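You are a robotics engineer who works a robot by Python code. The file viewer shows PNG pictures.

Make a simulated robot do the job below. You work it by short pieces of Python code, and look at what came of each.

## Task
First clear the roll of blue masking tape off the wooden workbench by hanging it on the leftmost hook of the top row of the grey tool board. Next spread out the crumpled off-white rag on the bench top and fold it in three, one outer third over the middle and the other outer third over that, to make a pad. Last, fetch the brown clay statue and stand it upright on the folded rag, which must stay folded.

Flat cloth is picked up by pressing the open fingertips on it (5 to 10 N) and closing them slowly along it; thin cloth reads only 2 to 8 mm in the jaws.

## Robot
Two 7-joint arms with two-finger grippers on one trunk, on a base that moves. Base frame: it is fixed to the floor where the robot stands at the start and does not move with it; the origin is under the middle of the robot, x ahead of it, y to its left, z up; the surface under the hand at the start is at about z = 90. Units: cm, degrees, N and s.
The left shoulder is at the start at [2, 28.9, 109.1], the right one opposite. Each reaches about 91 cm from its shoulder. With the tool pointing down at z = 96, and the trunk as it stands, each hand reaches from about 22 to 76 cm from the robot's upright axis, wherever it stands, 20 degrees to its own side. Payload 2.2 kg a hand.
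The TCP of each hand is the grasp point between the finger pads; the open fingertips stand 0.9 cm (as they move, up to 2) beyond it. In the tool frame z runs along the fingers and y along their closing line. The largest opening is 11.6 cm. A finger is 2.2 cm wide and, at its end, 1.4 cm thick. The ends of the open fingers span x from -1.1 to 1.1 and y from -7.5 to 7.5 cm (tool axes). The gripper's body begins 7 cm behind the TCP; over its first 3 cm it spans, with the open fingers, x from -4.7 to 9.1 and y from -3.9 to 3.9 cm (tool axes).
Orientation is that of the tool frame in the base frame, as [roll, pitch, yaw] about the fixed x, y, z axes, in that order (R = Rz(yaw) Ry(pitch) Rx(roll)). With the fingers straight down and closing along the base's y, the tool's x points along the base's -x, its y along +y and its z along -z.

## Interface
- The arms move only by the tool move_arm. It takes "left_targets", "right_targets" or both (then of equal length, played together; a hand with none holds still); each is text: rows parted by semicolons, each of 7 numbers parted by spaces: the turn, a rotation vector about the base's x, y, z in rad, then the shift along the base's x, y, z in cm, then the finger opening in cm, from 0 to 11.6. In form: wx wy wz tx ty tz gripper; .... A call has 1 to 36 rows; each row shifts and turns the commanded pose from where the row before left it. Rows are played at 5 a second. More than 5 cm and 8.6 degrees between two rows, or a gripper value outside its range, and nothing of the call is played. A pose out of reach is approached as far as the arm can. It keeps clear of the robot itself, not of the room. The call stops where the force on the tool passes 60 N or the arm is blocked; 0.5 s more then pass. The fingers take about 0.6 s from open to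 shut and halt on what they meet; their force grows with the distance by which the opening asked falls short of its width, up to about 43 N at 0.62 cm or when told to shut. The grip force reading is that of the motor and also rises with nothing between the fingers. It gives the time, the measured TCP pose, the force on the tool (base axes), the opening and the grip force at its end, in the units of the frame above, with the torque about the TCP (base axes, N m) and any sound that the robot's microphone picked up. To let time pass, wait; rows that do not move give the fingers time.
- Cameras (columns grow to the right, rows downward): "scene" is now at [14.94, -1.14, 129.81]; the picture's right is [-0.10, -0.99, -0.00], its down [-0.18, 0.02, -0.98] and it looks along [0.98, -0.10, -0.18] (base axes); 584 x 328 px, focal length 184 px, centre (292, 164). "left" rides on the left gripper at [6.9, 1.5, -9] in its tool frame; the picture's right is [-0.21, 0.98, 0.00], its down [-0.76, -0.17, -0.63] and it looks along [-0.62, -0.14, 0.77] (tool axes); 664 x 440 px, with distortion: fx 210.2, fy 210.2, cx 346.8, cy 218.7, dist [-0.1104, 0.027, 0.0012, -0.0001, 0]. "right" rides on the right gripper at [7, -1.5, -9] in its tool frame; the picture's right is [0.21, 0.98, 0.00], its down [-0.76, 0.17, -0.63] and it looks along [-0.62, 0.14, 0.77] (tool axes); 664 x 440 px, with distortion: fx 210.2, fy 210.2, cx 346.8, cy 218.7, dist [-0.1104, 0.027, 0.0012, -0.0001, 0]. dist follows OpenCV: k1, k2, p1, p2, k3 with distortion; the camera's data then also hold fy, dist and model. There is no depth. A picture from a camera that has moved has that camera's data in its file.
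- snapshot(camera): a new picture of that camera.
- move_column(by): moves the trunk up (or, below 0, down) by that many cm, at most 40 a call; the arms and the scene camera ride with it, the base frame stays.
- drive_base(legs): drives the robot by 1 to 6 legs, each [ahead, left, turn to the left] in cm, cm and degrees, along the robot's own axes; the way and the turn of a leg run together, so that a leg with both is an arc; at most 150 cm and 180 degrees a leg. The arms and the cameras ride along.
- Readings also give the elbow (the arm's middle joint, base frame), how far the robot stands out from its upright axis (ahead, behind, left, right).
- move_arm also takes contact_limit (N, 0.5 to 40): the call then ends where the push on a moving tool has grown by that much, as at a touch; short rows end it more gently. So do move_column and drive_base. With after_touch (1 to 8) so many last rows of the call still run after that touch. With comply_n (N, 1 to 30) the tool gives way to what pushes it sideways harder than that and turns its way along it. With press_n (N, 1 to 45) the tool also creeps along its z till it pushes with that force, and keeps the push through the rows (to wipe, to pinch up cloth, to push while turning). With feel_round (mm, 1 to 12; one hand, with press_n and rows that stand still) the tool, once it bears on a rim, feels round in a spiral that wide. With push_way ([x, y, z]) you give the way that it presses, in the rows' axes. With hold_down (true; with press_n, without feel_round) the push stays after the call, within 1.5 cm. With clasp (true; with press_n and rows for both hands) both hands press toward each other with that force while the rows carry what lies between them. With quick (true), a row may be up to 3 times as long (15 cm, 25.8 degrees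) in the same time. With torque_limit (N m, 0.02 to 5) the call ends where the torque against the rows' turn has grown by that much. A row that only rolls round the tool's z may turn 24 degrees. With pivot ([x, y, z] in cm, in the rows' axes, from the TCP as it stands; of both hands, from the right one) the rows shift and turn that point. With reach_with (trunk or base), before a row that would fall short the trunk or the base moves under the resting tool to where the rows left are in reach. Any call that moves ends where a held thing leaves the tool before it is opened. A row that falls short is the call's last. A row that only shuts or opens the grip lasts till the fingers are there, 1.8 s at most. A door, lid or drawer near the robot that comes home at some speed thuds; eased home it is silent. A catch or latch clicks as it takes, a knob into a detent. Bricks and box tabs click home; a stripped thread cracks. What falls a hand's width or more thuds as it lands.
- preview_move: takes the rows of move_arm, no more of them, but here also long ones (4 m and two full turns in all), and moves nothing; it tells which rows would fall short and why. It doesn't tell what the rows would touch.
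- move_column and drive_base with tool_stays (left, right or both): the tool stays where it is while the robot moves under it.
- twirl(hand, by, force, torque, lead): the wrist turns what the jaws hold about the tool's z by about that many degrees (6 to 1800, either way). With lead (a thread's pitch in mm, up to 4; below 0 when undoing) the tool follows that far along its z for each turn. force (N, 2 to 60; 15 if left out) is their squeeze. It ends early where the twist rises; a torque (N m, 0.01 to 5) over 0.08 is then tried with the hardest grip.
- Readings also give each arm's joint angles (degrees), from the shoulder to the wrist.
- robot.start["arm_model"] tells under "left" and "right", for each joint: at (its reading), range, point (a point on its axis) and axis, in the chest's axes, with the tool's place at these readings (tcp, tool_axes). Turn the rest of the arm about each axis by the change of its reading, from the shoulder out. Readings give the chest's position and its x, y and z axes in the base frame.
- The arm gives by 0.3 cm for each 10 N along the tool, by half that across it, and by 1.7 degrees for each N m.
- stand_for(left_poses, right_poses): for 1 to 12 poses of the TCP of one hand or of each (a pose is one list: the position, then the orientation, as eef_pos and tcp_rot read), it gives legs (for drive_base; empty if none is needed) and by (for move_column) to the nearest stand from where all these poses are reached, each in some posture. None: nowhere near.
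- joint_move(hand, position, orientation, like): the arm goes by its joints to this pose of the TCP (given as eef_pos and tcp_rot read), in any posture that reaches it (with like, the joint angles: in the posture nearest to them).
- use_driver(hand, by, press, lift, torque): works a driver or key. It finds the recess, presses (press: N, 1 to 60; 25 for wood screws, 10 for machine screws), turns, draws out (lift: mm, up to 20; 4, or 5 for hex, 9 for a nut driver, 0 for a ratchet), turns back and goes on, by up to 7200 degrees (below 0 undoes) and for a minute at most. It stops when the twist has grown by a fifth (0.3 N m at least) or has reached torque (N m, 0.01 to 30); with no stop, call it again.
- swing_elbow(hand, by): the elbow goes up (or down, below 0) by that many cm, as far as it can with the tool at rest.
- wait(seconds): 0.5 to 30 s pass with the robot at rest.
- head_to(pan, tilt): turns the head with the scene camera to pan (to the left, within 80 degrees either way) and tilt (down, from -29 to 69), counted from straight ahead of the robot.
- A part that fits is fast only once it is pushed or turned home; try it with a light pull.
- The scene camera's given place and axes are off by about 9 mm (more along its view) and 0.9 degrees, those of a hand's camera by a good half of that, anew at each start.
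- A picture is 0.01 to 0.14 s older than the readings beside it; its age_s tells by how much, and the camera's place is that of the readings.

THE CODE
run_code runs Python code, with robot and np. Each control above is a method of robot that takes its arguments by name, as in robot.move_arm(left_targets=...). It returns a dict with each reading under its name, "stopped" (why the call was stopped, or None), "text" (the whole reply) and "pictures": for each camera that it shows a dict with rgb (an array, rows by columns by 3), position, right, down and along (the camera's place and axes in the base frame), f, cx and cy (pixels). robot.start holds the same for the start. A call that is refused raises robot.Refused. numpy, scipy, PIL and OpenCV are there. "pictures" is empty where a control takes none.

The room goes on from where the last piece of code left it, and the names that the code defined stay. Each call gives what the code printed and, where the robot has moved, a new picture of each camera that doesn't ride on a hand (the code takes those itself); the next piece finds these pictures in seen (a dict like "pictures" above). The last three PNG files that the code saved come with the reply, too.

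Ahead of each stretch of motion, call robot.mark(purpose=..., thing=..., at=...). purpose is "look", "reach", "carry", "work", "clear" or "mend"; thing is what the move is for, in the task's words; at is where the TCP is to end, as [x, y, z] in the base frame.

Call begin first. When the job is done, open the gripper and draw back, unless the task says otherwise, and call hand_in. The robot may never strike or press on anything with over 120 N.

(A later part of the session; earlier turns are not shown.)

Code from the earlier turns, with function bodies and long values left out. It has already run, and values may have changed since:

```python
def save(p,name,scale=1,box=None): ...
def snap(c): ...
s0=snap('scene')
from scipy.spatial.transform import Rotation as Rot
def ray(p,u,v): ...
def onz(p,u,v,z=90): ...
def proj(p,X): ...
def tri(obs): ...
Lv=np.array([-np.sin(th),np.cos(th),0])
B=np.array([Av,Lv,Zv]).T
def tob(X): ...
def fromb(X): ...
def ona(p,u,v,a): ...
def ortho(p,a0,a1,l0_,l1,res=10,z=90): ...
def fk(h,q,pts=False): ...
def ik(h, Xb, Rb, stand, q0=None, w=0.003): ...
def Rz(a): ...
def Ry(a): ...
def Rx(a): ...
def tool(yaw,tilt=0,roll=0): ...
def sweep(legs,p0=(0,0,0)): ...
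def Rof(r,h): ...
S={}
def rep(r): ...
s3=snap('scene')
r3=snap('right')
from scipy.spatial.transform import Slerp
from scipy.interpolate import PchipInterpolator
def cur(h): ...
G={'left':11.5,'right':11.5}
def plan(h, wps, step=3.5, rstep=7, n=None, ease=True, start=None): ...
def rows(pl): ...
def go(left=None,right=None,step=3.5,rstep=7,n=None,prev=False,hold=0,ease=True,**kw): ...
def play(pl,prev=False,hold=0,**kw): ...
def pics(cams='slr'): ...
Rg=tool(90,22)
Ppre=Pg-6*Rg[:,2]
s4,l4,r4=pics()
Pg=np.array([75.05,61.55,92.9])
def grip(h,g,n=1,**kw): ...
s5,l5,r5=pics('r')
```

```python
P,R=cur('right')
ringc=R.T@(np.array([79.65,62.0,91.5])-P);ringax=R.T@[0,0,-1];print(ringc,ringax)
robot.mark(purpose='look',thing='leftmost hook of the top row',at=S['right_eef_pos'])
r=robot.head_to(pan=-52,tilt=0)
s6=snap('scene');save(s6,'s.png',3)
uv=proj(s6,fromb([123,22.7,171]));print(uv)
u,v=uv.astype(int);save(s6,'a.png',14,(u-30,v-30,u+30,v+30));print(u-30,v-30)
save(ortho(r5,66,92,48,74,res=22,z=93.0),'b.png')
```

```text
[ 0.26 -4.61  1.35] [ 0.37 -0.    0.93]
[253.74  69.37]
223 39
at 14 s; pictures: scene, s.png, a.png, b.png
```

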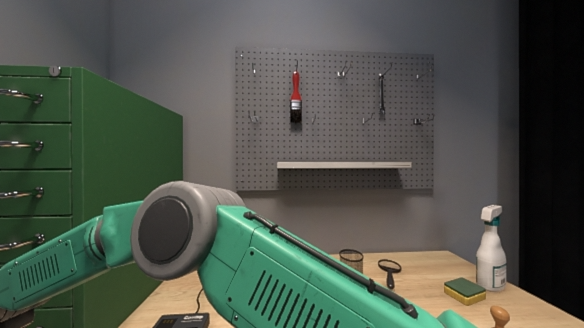

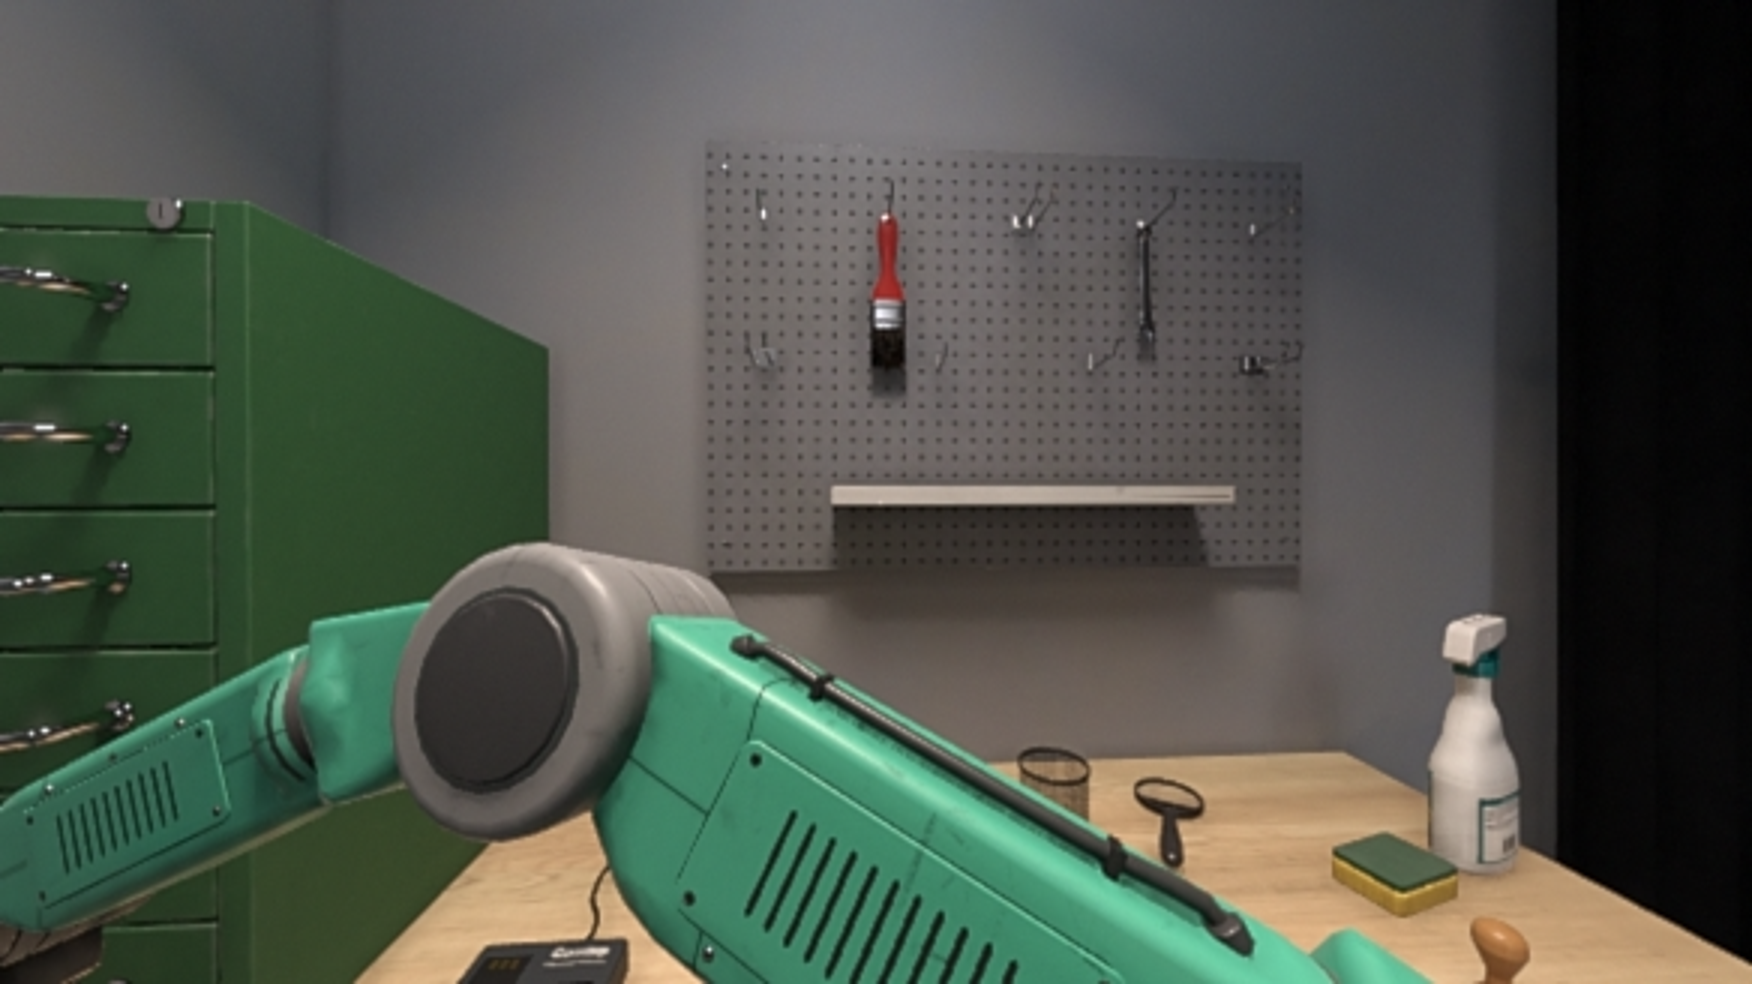

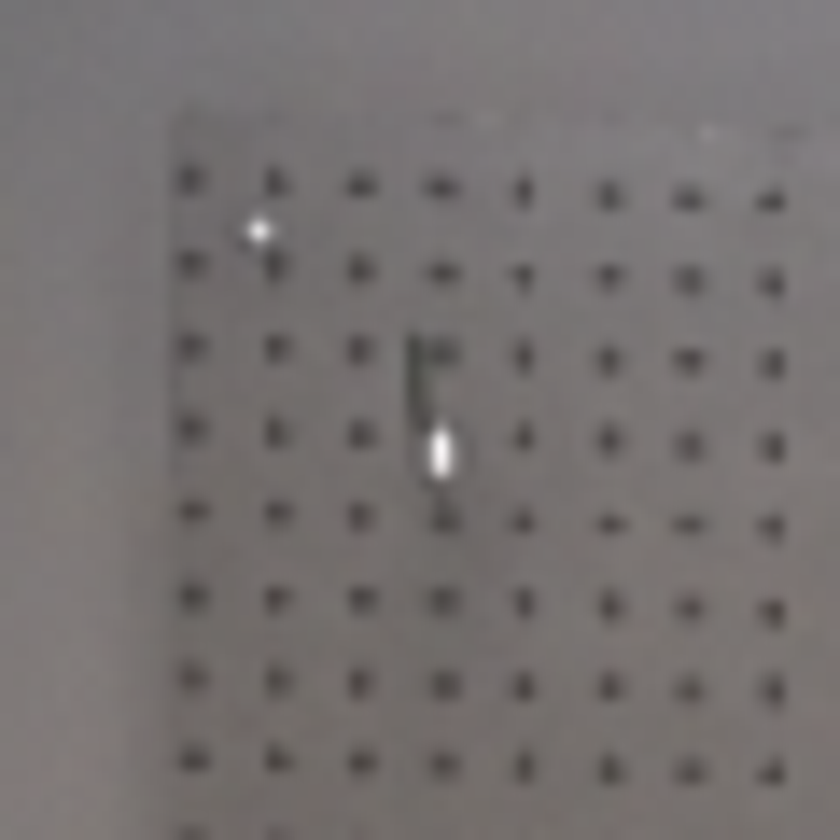

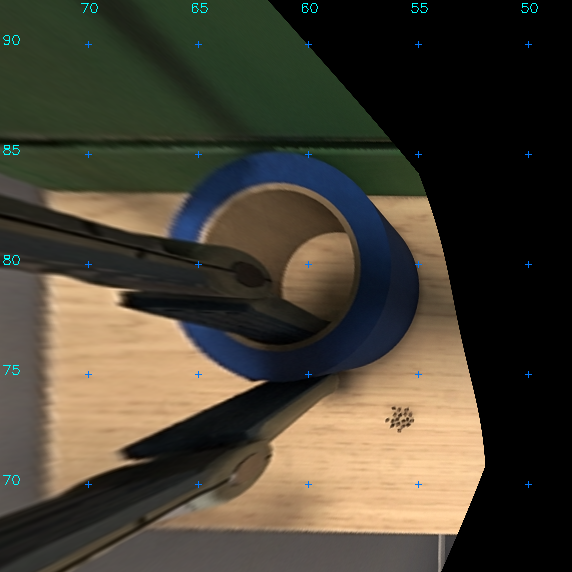

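```python
print(tob(s6['position']))
hb=(223+441/14,39+455/14);ht=(223+413/14,39+333/14)
X,e=tri([(s6,223+259/14,39+230/14),(s0,335+19.5,20+18.5)]);print('screw',tob(X),e)
for a in (126,127):
    print(ona(s6,*hb,a),ona(s6,223+191/14,39+181/14,a)-ona(s6,223+195/14,39+760/14,a))
for a in (121,119,117): print(ona(s6,*ht,a))
st=(31.5,10.7,46.9,134.2)
for roll in (-30,-50,-70,-90):
    R=Rx(roll)@tool(0,112)
    for C in ([110,22.8,171.5],[123,22.8,171.5],[123,22.8,167.5]):
        print(roll,C,ik('right',np.array(C)-R@ringc,R,st,q0=[135,5,0,60,-40,-20,-20]))
```

```text
[ 44.34  13.17 131.64]
screw [129.12  29.06 180.09] [0.16, 0.16]
[126.    22.73 171.59] [ 0.    0.18 17.85]
[127.    22.85 172.08] [ 0.    0.18 18.07]
[121.    22.97 172.67]
[119.    22.71 171.6 ]
[117.    22.46 170.53]
-30 [110, 22.8, 171.5] (array([ 160.63,   24.06,   19.33,   89.08, -147.38,  -59.49,   82.15]), 0.01, array([ 73.52,  -6.85, 165.17]), array([ 89.4 ,  22.78, 162.24]))
-30 [123, 22.8, 171.5] (array([131.26, -11.8 , -59.52,  60.8 ,  29.55,  14.52, -14.77]), 0.01, array([ 69.66,  16.38, 157.12]), array([102.4 ,  22.77, 162.23]))
-30 [123, 22.8, 167.5] (array([136.7 ,  -8.04, -42.87,  66.79,  34.86,  25.27, -33.98]), 0.01, array([ 69.86,  13.92, 159.32]), array([102.4 ,  22.77, 158.23]))
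-50 [110, 22.8, 171.5] (array([ 163.66,   29.84,   21.08,   92.6 , -146.64,  -53.35,   58.02]), 0.01, array([ 74.45, -10.6 , 164.4 ]), array([ 89.4 ,  19.61, 162.81]))
-50 [123, 22.8, 171.5] (array([138.77,  -7.76, -48.86,  65.16,   3.6 ,  16.7 , -20.56]), 0.0, array([ 69.42,  12.87, 160.45]), array([102.4,  19.6, 162.8]))
-50 [123, 22.8, 167.5] (array([138.24,  -8.39, -46.35,  70.98,   9.15,  22.68, -26.66]), 0.0, array([ 69.26,  13.42, 160.11]), array([102.4,  19.6, 158.8]))
-70 [110, 22.8, 171.5] (array([157.72, -21.15, -41.49,  93.76, -15.09,  19.78, -26.  ]), 0.0, array([ 56.14,  11.29, 165.61]), array([ 89.4 ,  16.82, 164.42]))
-70 [123, 22.8, 171.5] (array([144.99,  -2.92, -41.15,  66.51, -20.36,  13.6 , -26.54]), 0.0, array([ 69.61,   9.  , 162.94]), array([102.4 ,  16.82, 164.42]))
-70 [123, 22.8, 167.5] (array([142.89,  -5.2 , -43.05,  72.59, -12.79,  19.61, -30.76]), 0.0, array([ 69.27,  10.65, 162.12]), array([102.4 ,  16.82, 160.41]))
-90 [110, 22.8, 171.5] (array([163.74, -15.23, -35.72,  92.37, -36.39,  12.26, -32.57]), 0.0, array([ 56.62,   6.83, 167.84]), array([ 89.4 ,  14.76, 166.89]))
-90 [123, 22.8, 171.5] (array([151.81,   5.31, -28.43,  64.85, -48.79,   3.61, -32.54]), 0.0, array([ 70.7 ,   3.36, 164.94]), array([102.4 ,  14.76, 166.89]))
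-90 [123, 22.8, 167.5] (array([148.3 ,  -0.25, -36.93,  71.55, -36.63,  12.27, -35.39]), 0.0, array([ 69.63,   6.8 , 164.08]), array([102.4 ,  14.76, 162.89]))
at 14 s; pictures: none, as the robot has not moved
```

```python
Rh=Rx(-60)@tool(0,112)
def sl(Ra,Rb,t): return Slerp([0,1],Rot.from_matrix([Ra,Rb]))(t).as_matrix()
Ph=np.array([110,22.8,171.5])-Rh@ringc
robot.mark(purpose='carry',thing='roll of blue masking tape',at=list(fromb(np.array([123,22.8,168])-Rh@ringc)))
w=[([73.8,59.3,94.6],Rg,0),([72.8,55.5,98.3],Rg,0),([73.5,45,106],sl(Rg,Rh,.1),0),([84,30,121],sl(Rg,Rh,.5),0)]
r=go(right=w+[(Ph-[0,0,25],Rh,0)],prev=True,step=4.5,rstep=8)
if 'every row' in r['text']:
    r=go(right=w,step=3.5)
    s7,l7,r7=pics('r')
```

```text
every row is in reach
t 17.8 stopped: None
left b [58.77 65.83 99.85] z [-0. -0. -1.] y [-0.73  0.68  0.  ] F [-0.06 -0.28 -0.6 ] w 11.41 gf 0.1 q [138.1, -6.6, 10.0, 75.5, -2.1, -62.1, 12.8] el [ 32.59  47.93 133.8 ]
right b [ 84.05  29.92 121.1 ] z [ 0.7   0.46 -0.55] y [-0.7   0.26 -0.67] F [ 0.33  0.94 -1.5 ] w 1.53 gf 42.7 q [170.1, 29.4, 38.0, 121.9, -92.6, -57.4, 38.5] el [ 70.83 -12.51 140.83]
robot [31.52 10.66] 46.9 chest [ 31.5   10.86 108.95] [-23.5, 25.5]
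  > right joints allow a turn about the tool's z of: [130.0, -210.0]
at 18 s; pictures: scene, r.png
```

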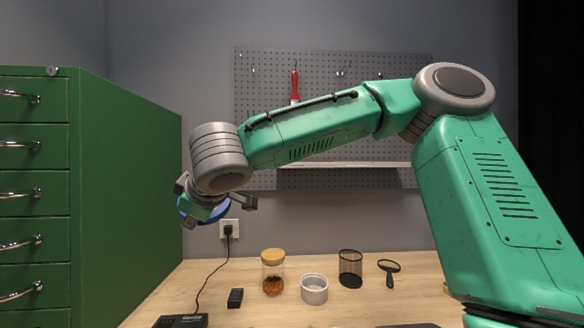

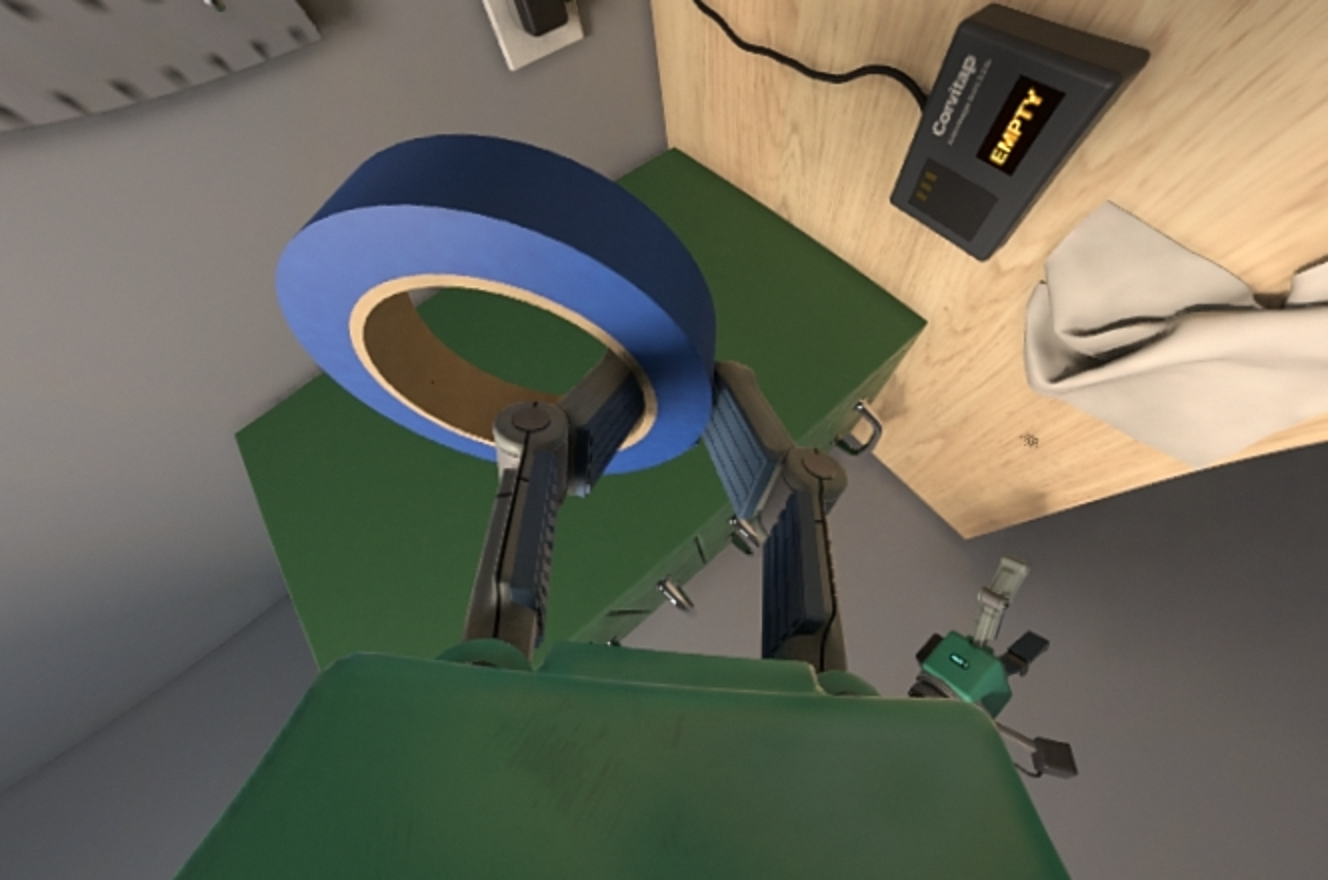

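```python
r=robot.move_column(by=25);rep(r)
s8=snap('scene')
Ph=np.array([111,22.8,171.0])-Rh@ringc
r=go(right=[(Ph,Rh,0)],step=4)
s9,l9,r9=pics('sr')
u,v=proj(s8,fromb([123,22.7,171])).astype(int);save(s8,'a.png',14,(u-30,v-30,u+30,v+30));print(u-30,v-30)
for p in (s9,r9): print([proj(p,fromb(x)) for x in ([126.3,22.8,171.7],[120,22.8,172.2])])
```

```text
t 21.4 stopped: None
left b [ 58.85  65.79 124.94] z [-0. -0. -1.] y [-0.73  0.68  0.  ] F [ 0.56  0.25 -0.6 ] w 11.41 gf 0.1 q [138.2, -6.6, 10.0, 75.8, -2.0, -61.9, 12.8] el [ 32.34  47.64 158.82]
right b [ 84.11  29.84 145.93] z [ 0.7   0.46 -0.55] y [-0.7   0.26 -0.67] F [-0.44  0.31 -0.9 ] w 1.53 gf 42.2 q [170.1, 29.6, 38.1, 122.1, -92.7, -57.5, 38.6] el [ 71.08 -12.66 165.7 ]
robot [31.52 10.65] 46.9 chest [ 31.64  10.88 133.87] [-48.5, 0.5]
t 24.5 stopped: None
left b [ 58.86  65.84 124.97] z [-0. -0. -1.] y [-0.73  0.68  0.  ] F [-0.33 -0.58 -0.2 ] w 11.41 gf 0.0 q [138.3, -6.5, 9.9, 76.0, -2.1, -61.8, 12.7] el [ 32.69  47.92 159.23]
right b [109.72  24.96 166.98] z [0.93 0.33 0.18] y [-0.    0.5  -0.87] F [-0.81 -0.78 -0.9 ] w 1.53 gf 42.5 q [152.1, 47.1, 48.7, 92.4, -149.6, -60.0, 24.4] el [ 81.37 -14.3  156.54]
robot [31.52 10.65] 46.9 chest [ 31.72  10.81 134.08] [-48.5, 0.5]
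  > right joints allow a turn about the tool's z of: [170.0, -290.0]
222 98
[array([253.26, 128.26]), array([251.33, 124.08])]
[array([308.9 ,  62.75]), array([289.64,  99.01])]
at 25 s; pictures: scene, s.png, r.png, a.png
```

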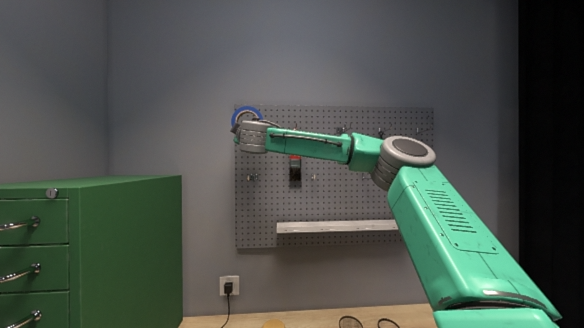

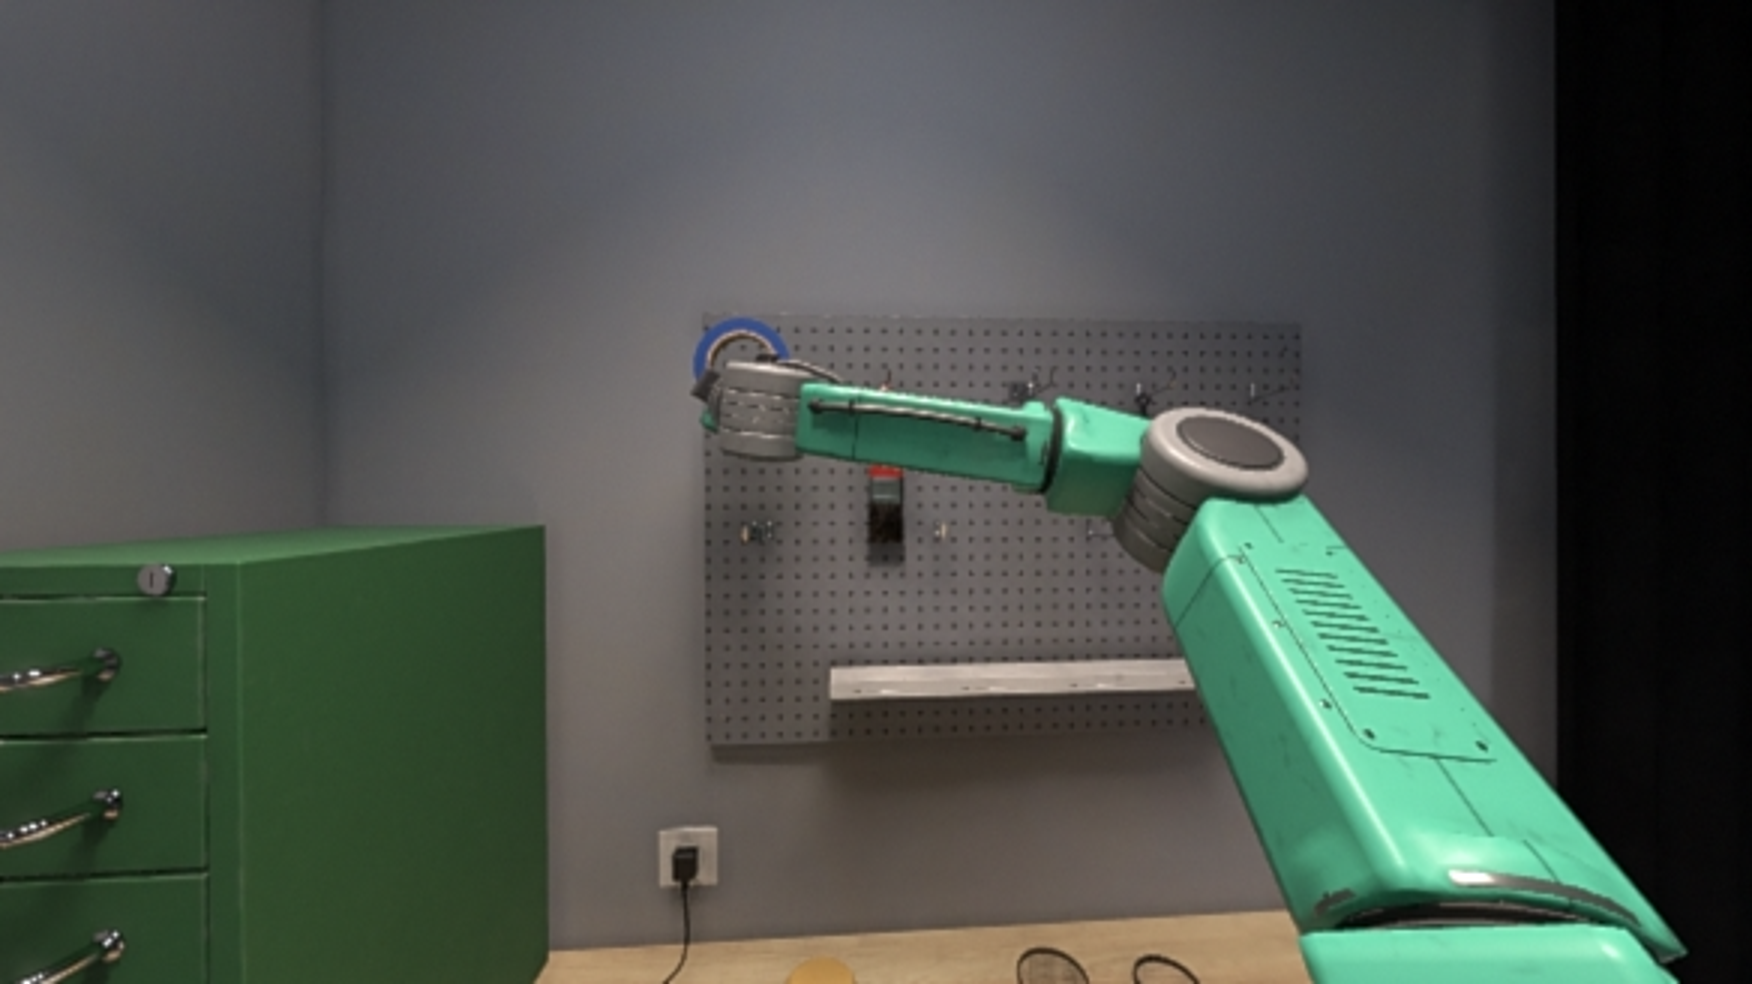

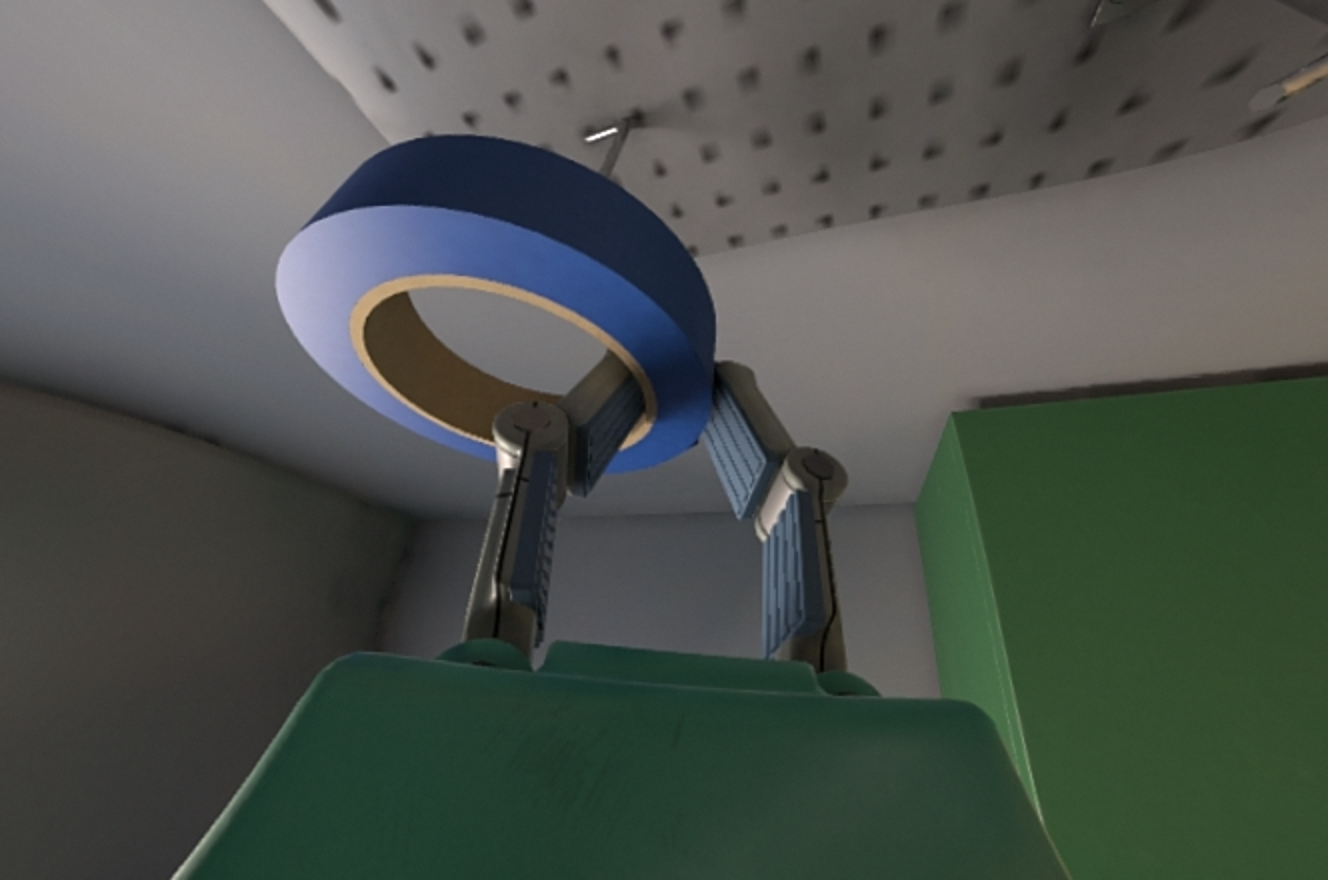

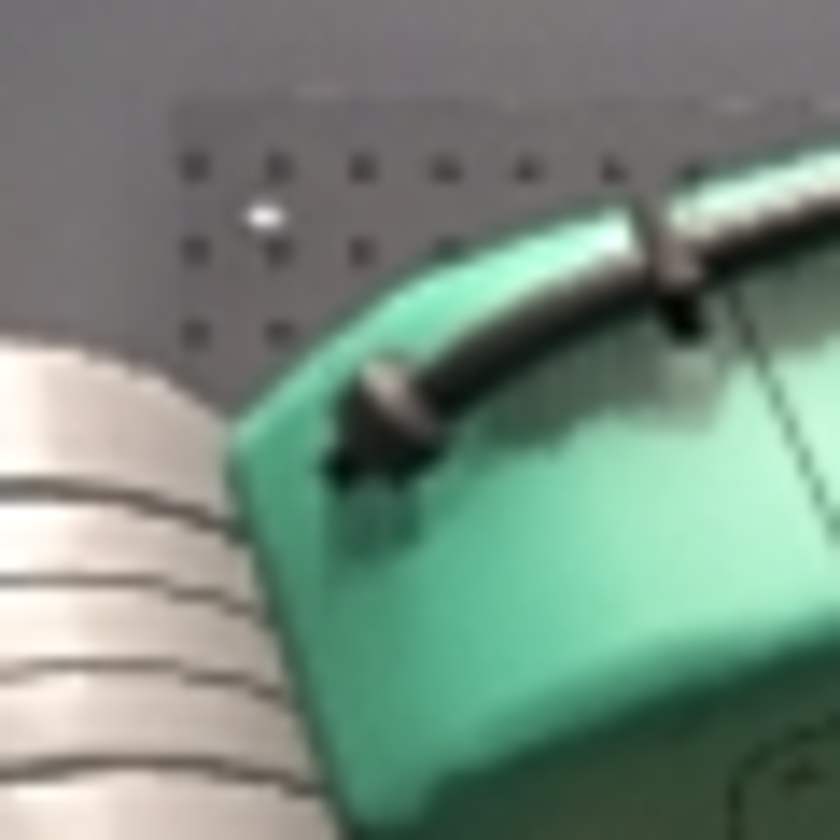

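```python
for a in (125.5,126.3,127):
    H=[ona(r9,u/2,v/2,a) for u,v in [(513,99),(559,77),(613,55),(671,31),(693,97),(749,78),(811,59),(878,39),(710,152),(722,201),(735,240),(637,118),(589,134)]]
    print(a,np.round(np.array(H)[:,1:],1).tolist())
def onl(p,u,v,l):
    o,d=ray(p,u,v);return tob(o+d*(l-o@Lv)/(d@Lv))
for l in (22.5,22.8,23.1): print([onl(r9,u/2,v/2,l) for u,v in [(626,124),(604,176)]])
X,e=tri([(s6,1172/3,190/3),(s9,1176/3,372/3),(s0,1606/3,8/3)]);print('tip4',tob(X),e)
X,e=tri([(s6,891/3,180/3),(s9,889/3,369/3),(s0,1215/3,100/3)]);print('tip2',tob(X),e)
X,e=tri([(s6,223+259/14,39+230/14),(s8,222+263/14,98+215/14)]);print('screw',tob(X),e)
save(s6,'a.png',10,(330,50,440,135));save(s9,'b.png',10,(330,110,440,160))
```

```text
125.5 [[19.9, 175.6], [19.9, 173.0], [19.9, 170.3], [19.9, 167.7], [22.5, 167.6], [22.4, 165.1], [22.5, 162.5], [22.5, 159.9], [25.0, 167.6], [27.7, 167.7], [30.2, 167.6], [22.5, 170.4], [22.5, 172.9]]
126.3 [[20.1, 176.0], [20.0, 173.4], [20.1, 170.6], [20.1, 167.9], [22.7, 167.8], [22.7, 165.1], [22.7, 162.4], [22.7, 159.7], [25.4, 167.7], [28.1, 167.9], [30.7, 167.8], [22.8, 170.6], [22.7, 173.3]]
127 [[20.2, 176.4], [20.2, 173.7], [20.2, 170.8], [20.2, 168.0], [22.9, 167.9], [22.9, 165.2], [22.9, 162.4], [23.0, 159.6], [25.7, 167.9], [28.5, 168.0], [31.2, 167.9], [23.0, 170.9], [22.9, 173.6]]
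[array([125.18,  22.5 , 170.9 ]), array([120.51,  22.5 , 171.  ])]
[array([126.11,  22.8 , 171.22]), array([121.24,  22.8 , 171.32])]
[array([127.03,  23.1 , 171.54]), array([121.96,  23.1 , 171.65])]
tip4 [114.41 -32.62 172.15] [0.45, 0.4, 0.33]
tip2 [116.38   5.13 172.19] [0.05, 0.14, 0.09]
screw [125.35  28.12 177.9 ] [0.08, 0.08]
at 25 s; pictures: a.png, b.png
```

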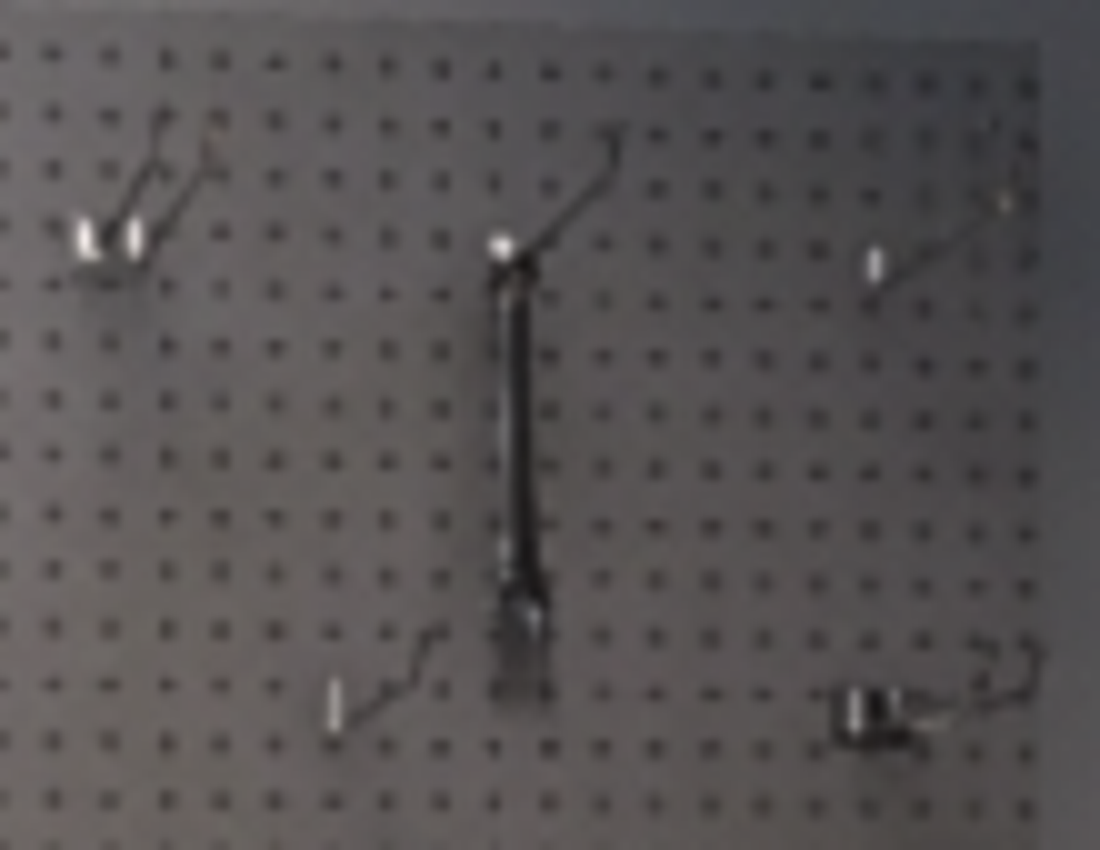

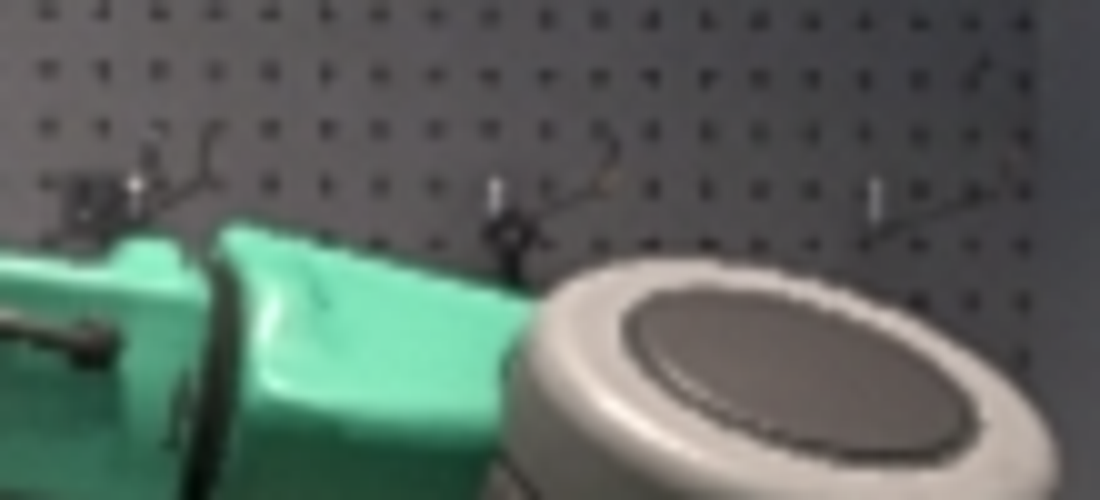

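```python
def PT(c): return np.array(c)-Rh@ringc
r=go(right=[(PT([114,22.55,170.2]),Rh,0),(PT([121.8,22.5,169.9]),Rh,0)],step=2,contact_limit=4)
s10,l10,r10=pics('r')
print(onl(r10,300,200,22.5))
```

```text
t 29.3 stopped: None
left b [ 58.79  65.82 124.82] z [-0. -0. -1.] y [-0.73  0.68  0.  ] F [ 0.14 -0.03 -0.3 ] w 11.41 gf 0.1 q [138.4, -6.4, 9.9, 76.1, -2.1, -61.8, 12.7] el [ 32.54  47.77 159.32]
right b [120.42  24.61 165.77] z [0.93 0.33 0.19] y [ 0.    0.5  -0.87] F [ 0.08 -0.31 -1.4 ] w 1.53 gf 42.8 q [142.9, 45.4, 48.0, 73.0, -152.8, -44.0, 24.6] el [ 83.57 -10.88 154.52]
robot [31.52 10.65] 46.9 chest [ 31.77  10.91 133.94] [-48.5, 0.5]
  > right joints allow a turn about the tool's z of: [170.0, -280.0]
[120.13  22.5  167.56]
at 29 s; pictures: scene, r.png
```

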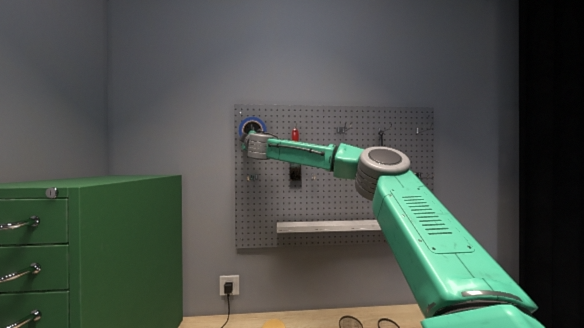

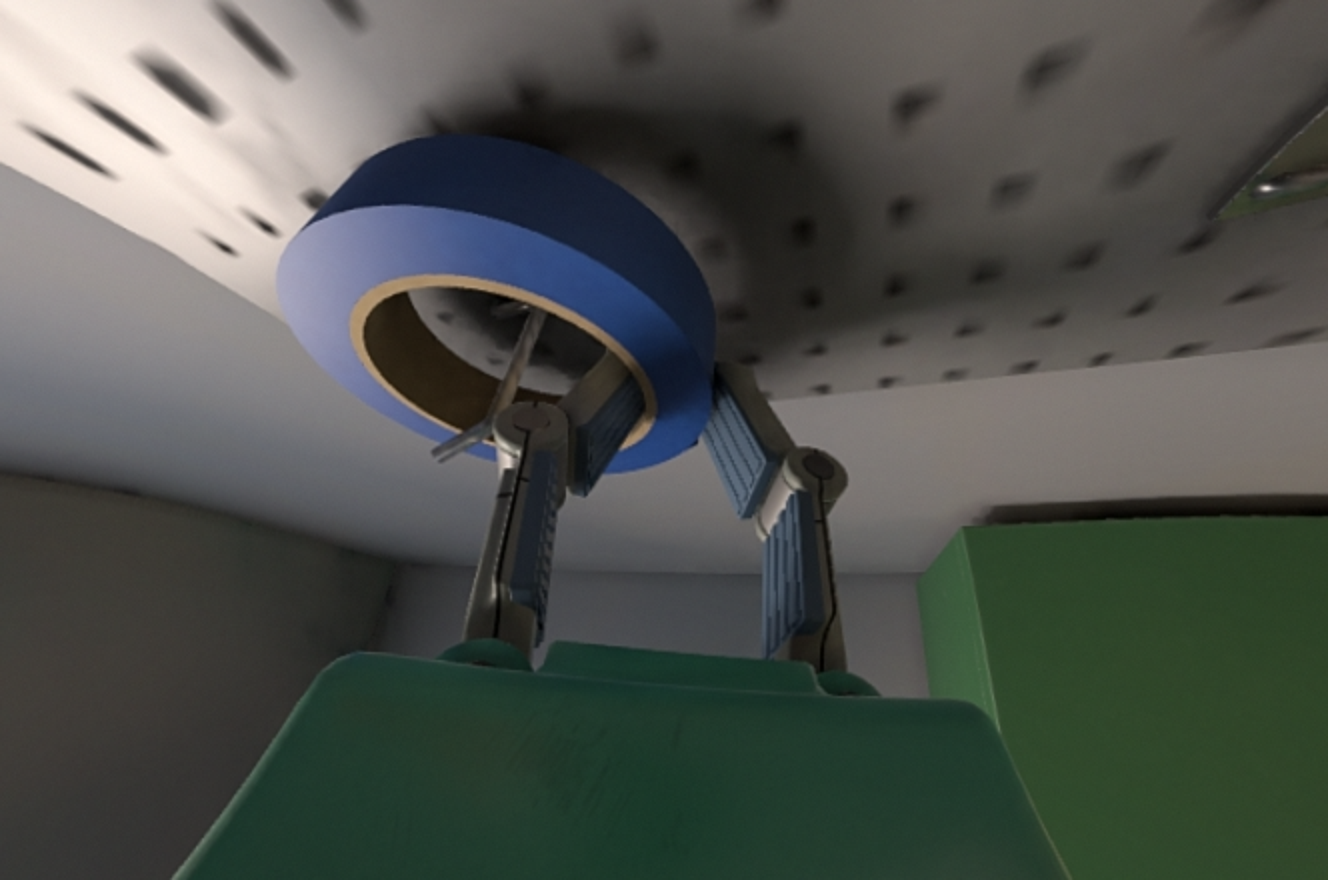

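```python
print([onl(r10,u/2,v/2,22.5) for u,v in [(538,315),(490,427),(436,456)]])
r=go(right=[(PT([122.3,22.5,166.6]),Rh,0)],step=0.35,ease=False,contact_limit=2)
s11,l11,r11=pics('r')
print(cur('right')[0]+Rh@ringc)
```

```text
[array([123.88,  22.5 , 170.71]), array([119.74,  22.5 , 170.98]), array([118.98,  22.5 , 172.72])]
t 31.8 stopped: None
left b [ 58.77  65.81 124.83] z [-0. -0. -1.] y [-0.73  0.68  0.  ] F [ 0.55 -0.11  0.3 ] w 11.41 gf 0.0 q [138.4, -6.4, 9.9, 76.1, -2.1, -61.8, 12.6] el [ 32.43  47.9  159.19]
right b [120.77  24.62 162.57] z [0.93 0.32 0.19] y [ 0.    0.5  -0.87] F [-0.61 -0.17  0.  ] w 1.53 gf 43.5 q [141.1, 47.3, 47.6, 76.2, -157.6, -45.9, 29.0] el [ 84.46 -11.42 153.48]
robot [31.52 10.65] 46.9 chest [ 31.76  10.91 133.95] [-48.5, 0.5]
  > right joints allow a turn about the tool's z of: [160.0, -280.0]
[122.12  22.55 166.7 ]
at 32 s; pictures: scene, r.png
```

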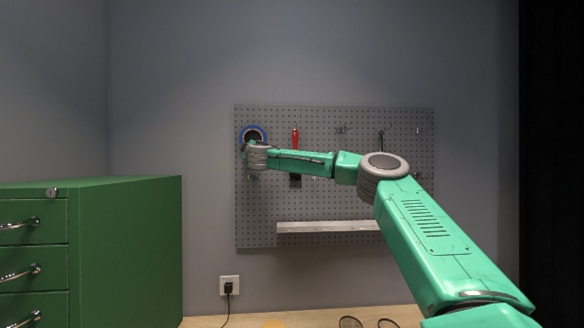

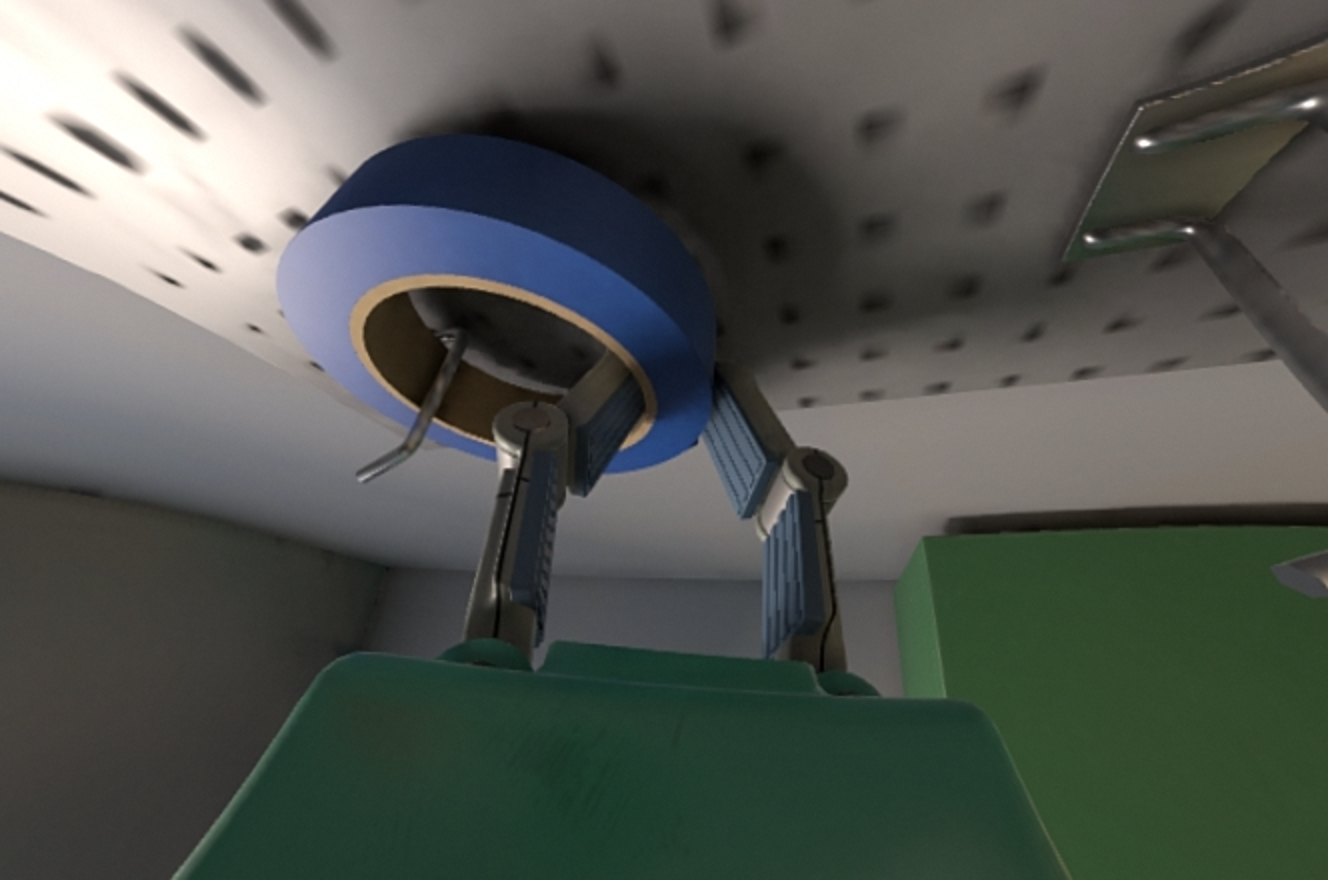

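```python
X,e=tri([(r10,436/2,456/2),(r11,360/2,477/2)]);print('tip',tob(X),e)
X,e=tri([(r10,490/2,427/2),(r11,409/2,449/2)]);print('bend',tob(X),e)
print([onl(r11,u/2,v/2,22.5) for u,v in [(459,340),(409,449),(360,477)]], onl(r11,1280/2,575/2,24))
rr=robot.snapshot(camera='right');print(rr['right_ft_force'])
P=cur('right')[0]
robot.mark(purpose='clear',thing='roll of blue masking tape',at=list(fromb(P+[-10,-1.5,0])))
grip('right',4.0,3)
r=go(right=[(P+[-4,-.3,0.1],Rh,4),(P+[-11,-1,0],Rh,4)],step=2.5)
s12,l12,r12=pics('r')
```

```text
tip [118.83  22.23 172.34] [0.01, 0.01]
bend [119.8   22.54 171.05] [0.03, 0.03]
[array([124.16,  22.5 , 171.07]), array([119.81,  22.5 , 171.02]), array([118.98,  22.5 , 172.85])] [116.72  24.   152.51]
Traceback (most recent call last):
  File "code19", line 5, in <module>
    rr=robot.snapshot(camera='right');print(rr['right_ft_force'])
                                            ~~^^^^^^^^^^^^^^^^^^
KeyError: 'right_ft_force'
at 32 s; pictures: none, as the robot has not moved
```

```python
P=cur('right')[0]
robot.mark(purpose='clear',thing='roll of blue masking tape',at=list(fromb(P+[-11,-1,0])))
grip('right',4.0,2)
r=go(right=[(P+[-4,-.3,0.1],Rh,4),(P+[-11,-1,0],Rh,4)],step=2.5)
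s12,l12,r12=pics('r')
```

```text
t 32.8 stopped: None
left b [ 58.76  65.81 124.83] z [-0. -0. -1.] y [-0.73  0.68  0.  ] F [ 0.25  0.53 -0.2 ] w 11.41 gf 0.0 q [138.4, -6.4, 9.9, 76.1, -2.1, -61.8, 12.7] el [ 32.29  47.95 159.05]
right b [120.78  24.61 162.54] z [0.93 0.32 0.19] y [ 0.    0.5  -0.87] F [-0.67 -0.44  0.2 ] w 3.84 gf 0.1 q [141.1, 47.3, 47.6, 76.1, -157.4, -45.9, 29.0] el [ 84.5  -11.14 153.54]
robot [31.52 10.65] 46.9 chest [ 31.74  10.91 133.94] [-48.5, 0.5]
  > left_mean force: [0.18, 0.27, 0.16]
  > right_mean force: [0.01, -0.01, 0.08]
  > right joints allow a turn about the tool's z of: [160.0, -280.0]
t 34.4 stopped: None
left b [ 58.75  65.82 124.83] z [-0. -0. -1.] y [-0.73  0.68  0.  ] F [ 0.08 -0.31 -0.3 ] w 11.41 gf 0.0 q [138.2, -6.5, 9.9, 76.0, -2.1, -61.8, 12.7] el [ 32.51  47.73 159.  ]
right b [109.78  23.55 162.62] z [0.93 0.33 0.19] y [-0.    0.5  -0.86] F [ 0.08 -1.03  0.1 ] w 3.84 gf 0.1 q [150.2, 52.6, 48.6, 99.6, -155.8, -62.9, 27.5] el [ 82.94 -16.23 154.28]
robot [31.52 10.65] 46.9 chest [ 31.62  10.92 134.03] [-48.5, 0.5]
  > right joints allow a turn about the tool's z of: [160.0, -290.0]
at 34 s; pictures: scene, r.png
```

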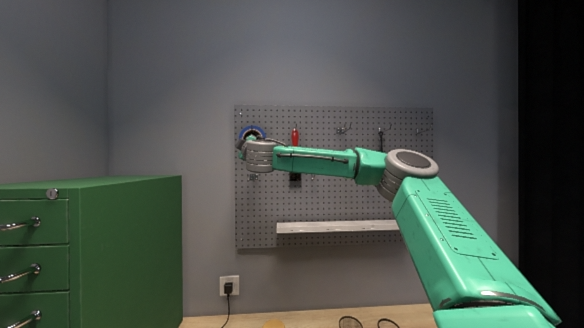

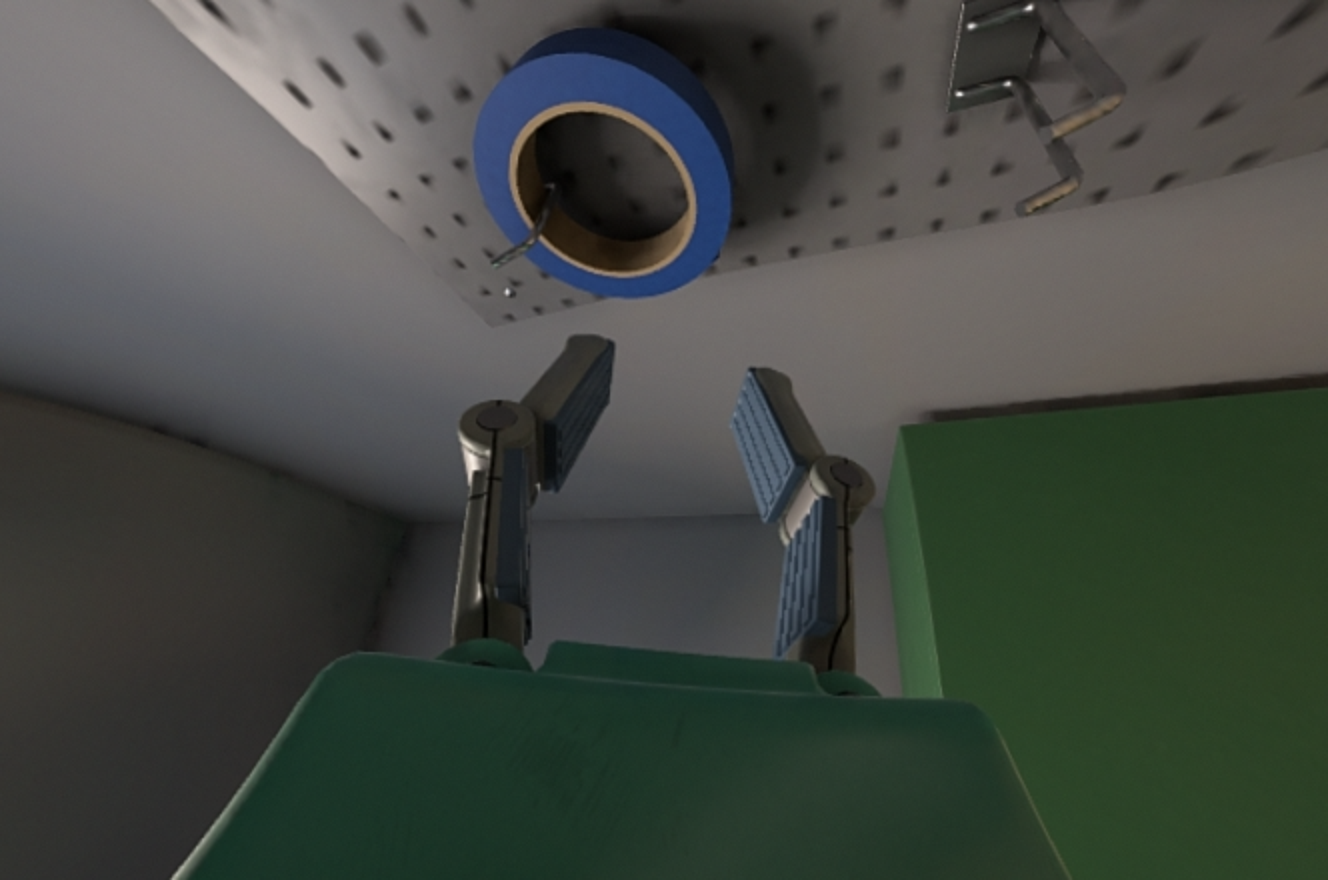

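```python
save(r3,'a.png',5,(410,0,664,240));save(r7,'b.png',7,(500,85,664,245))
ims=[ortho(p,58,88,26,58,res=19,z=90.3) for p in (s3,l12,r7)]
save(np.hstack(ims),'c.png')
```

```text
at 34 s; pictures: a.png, b.png, c.png
```

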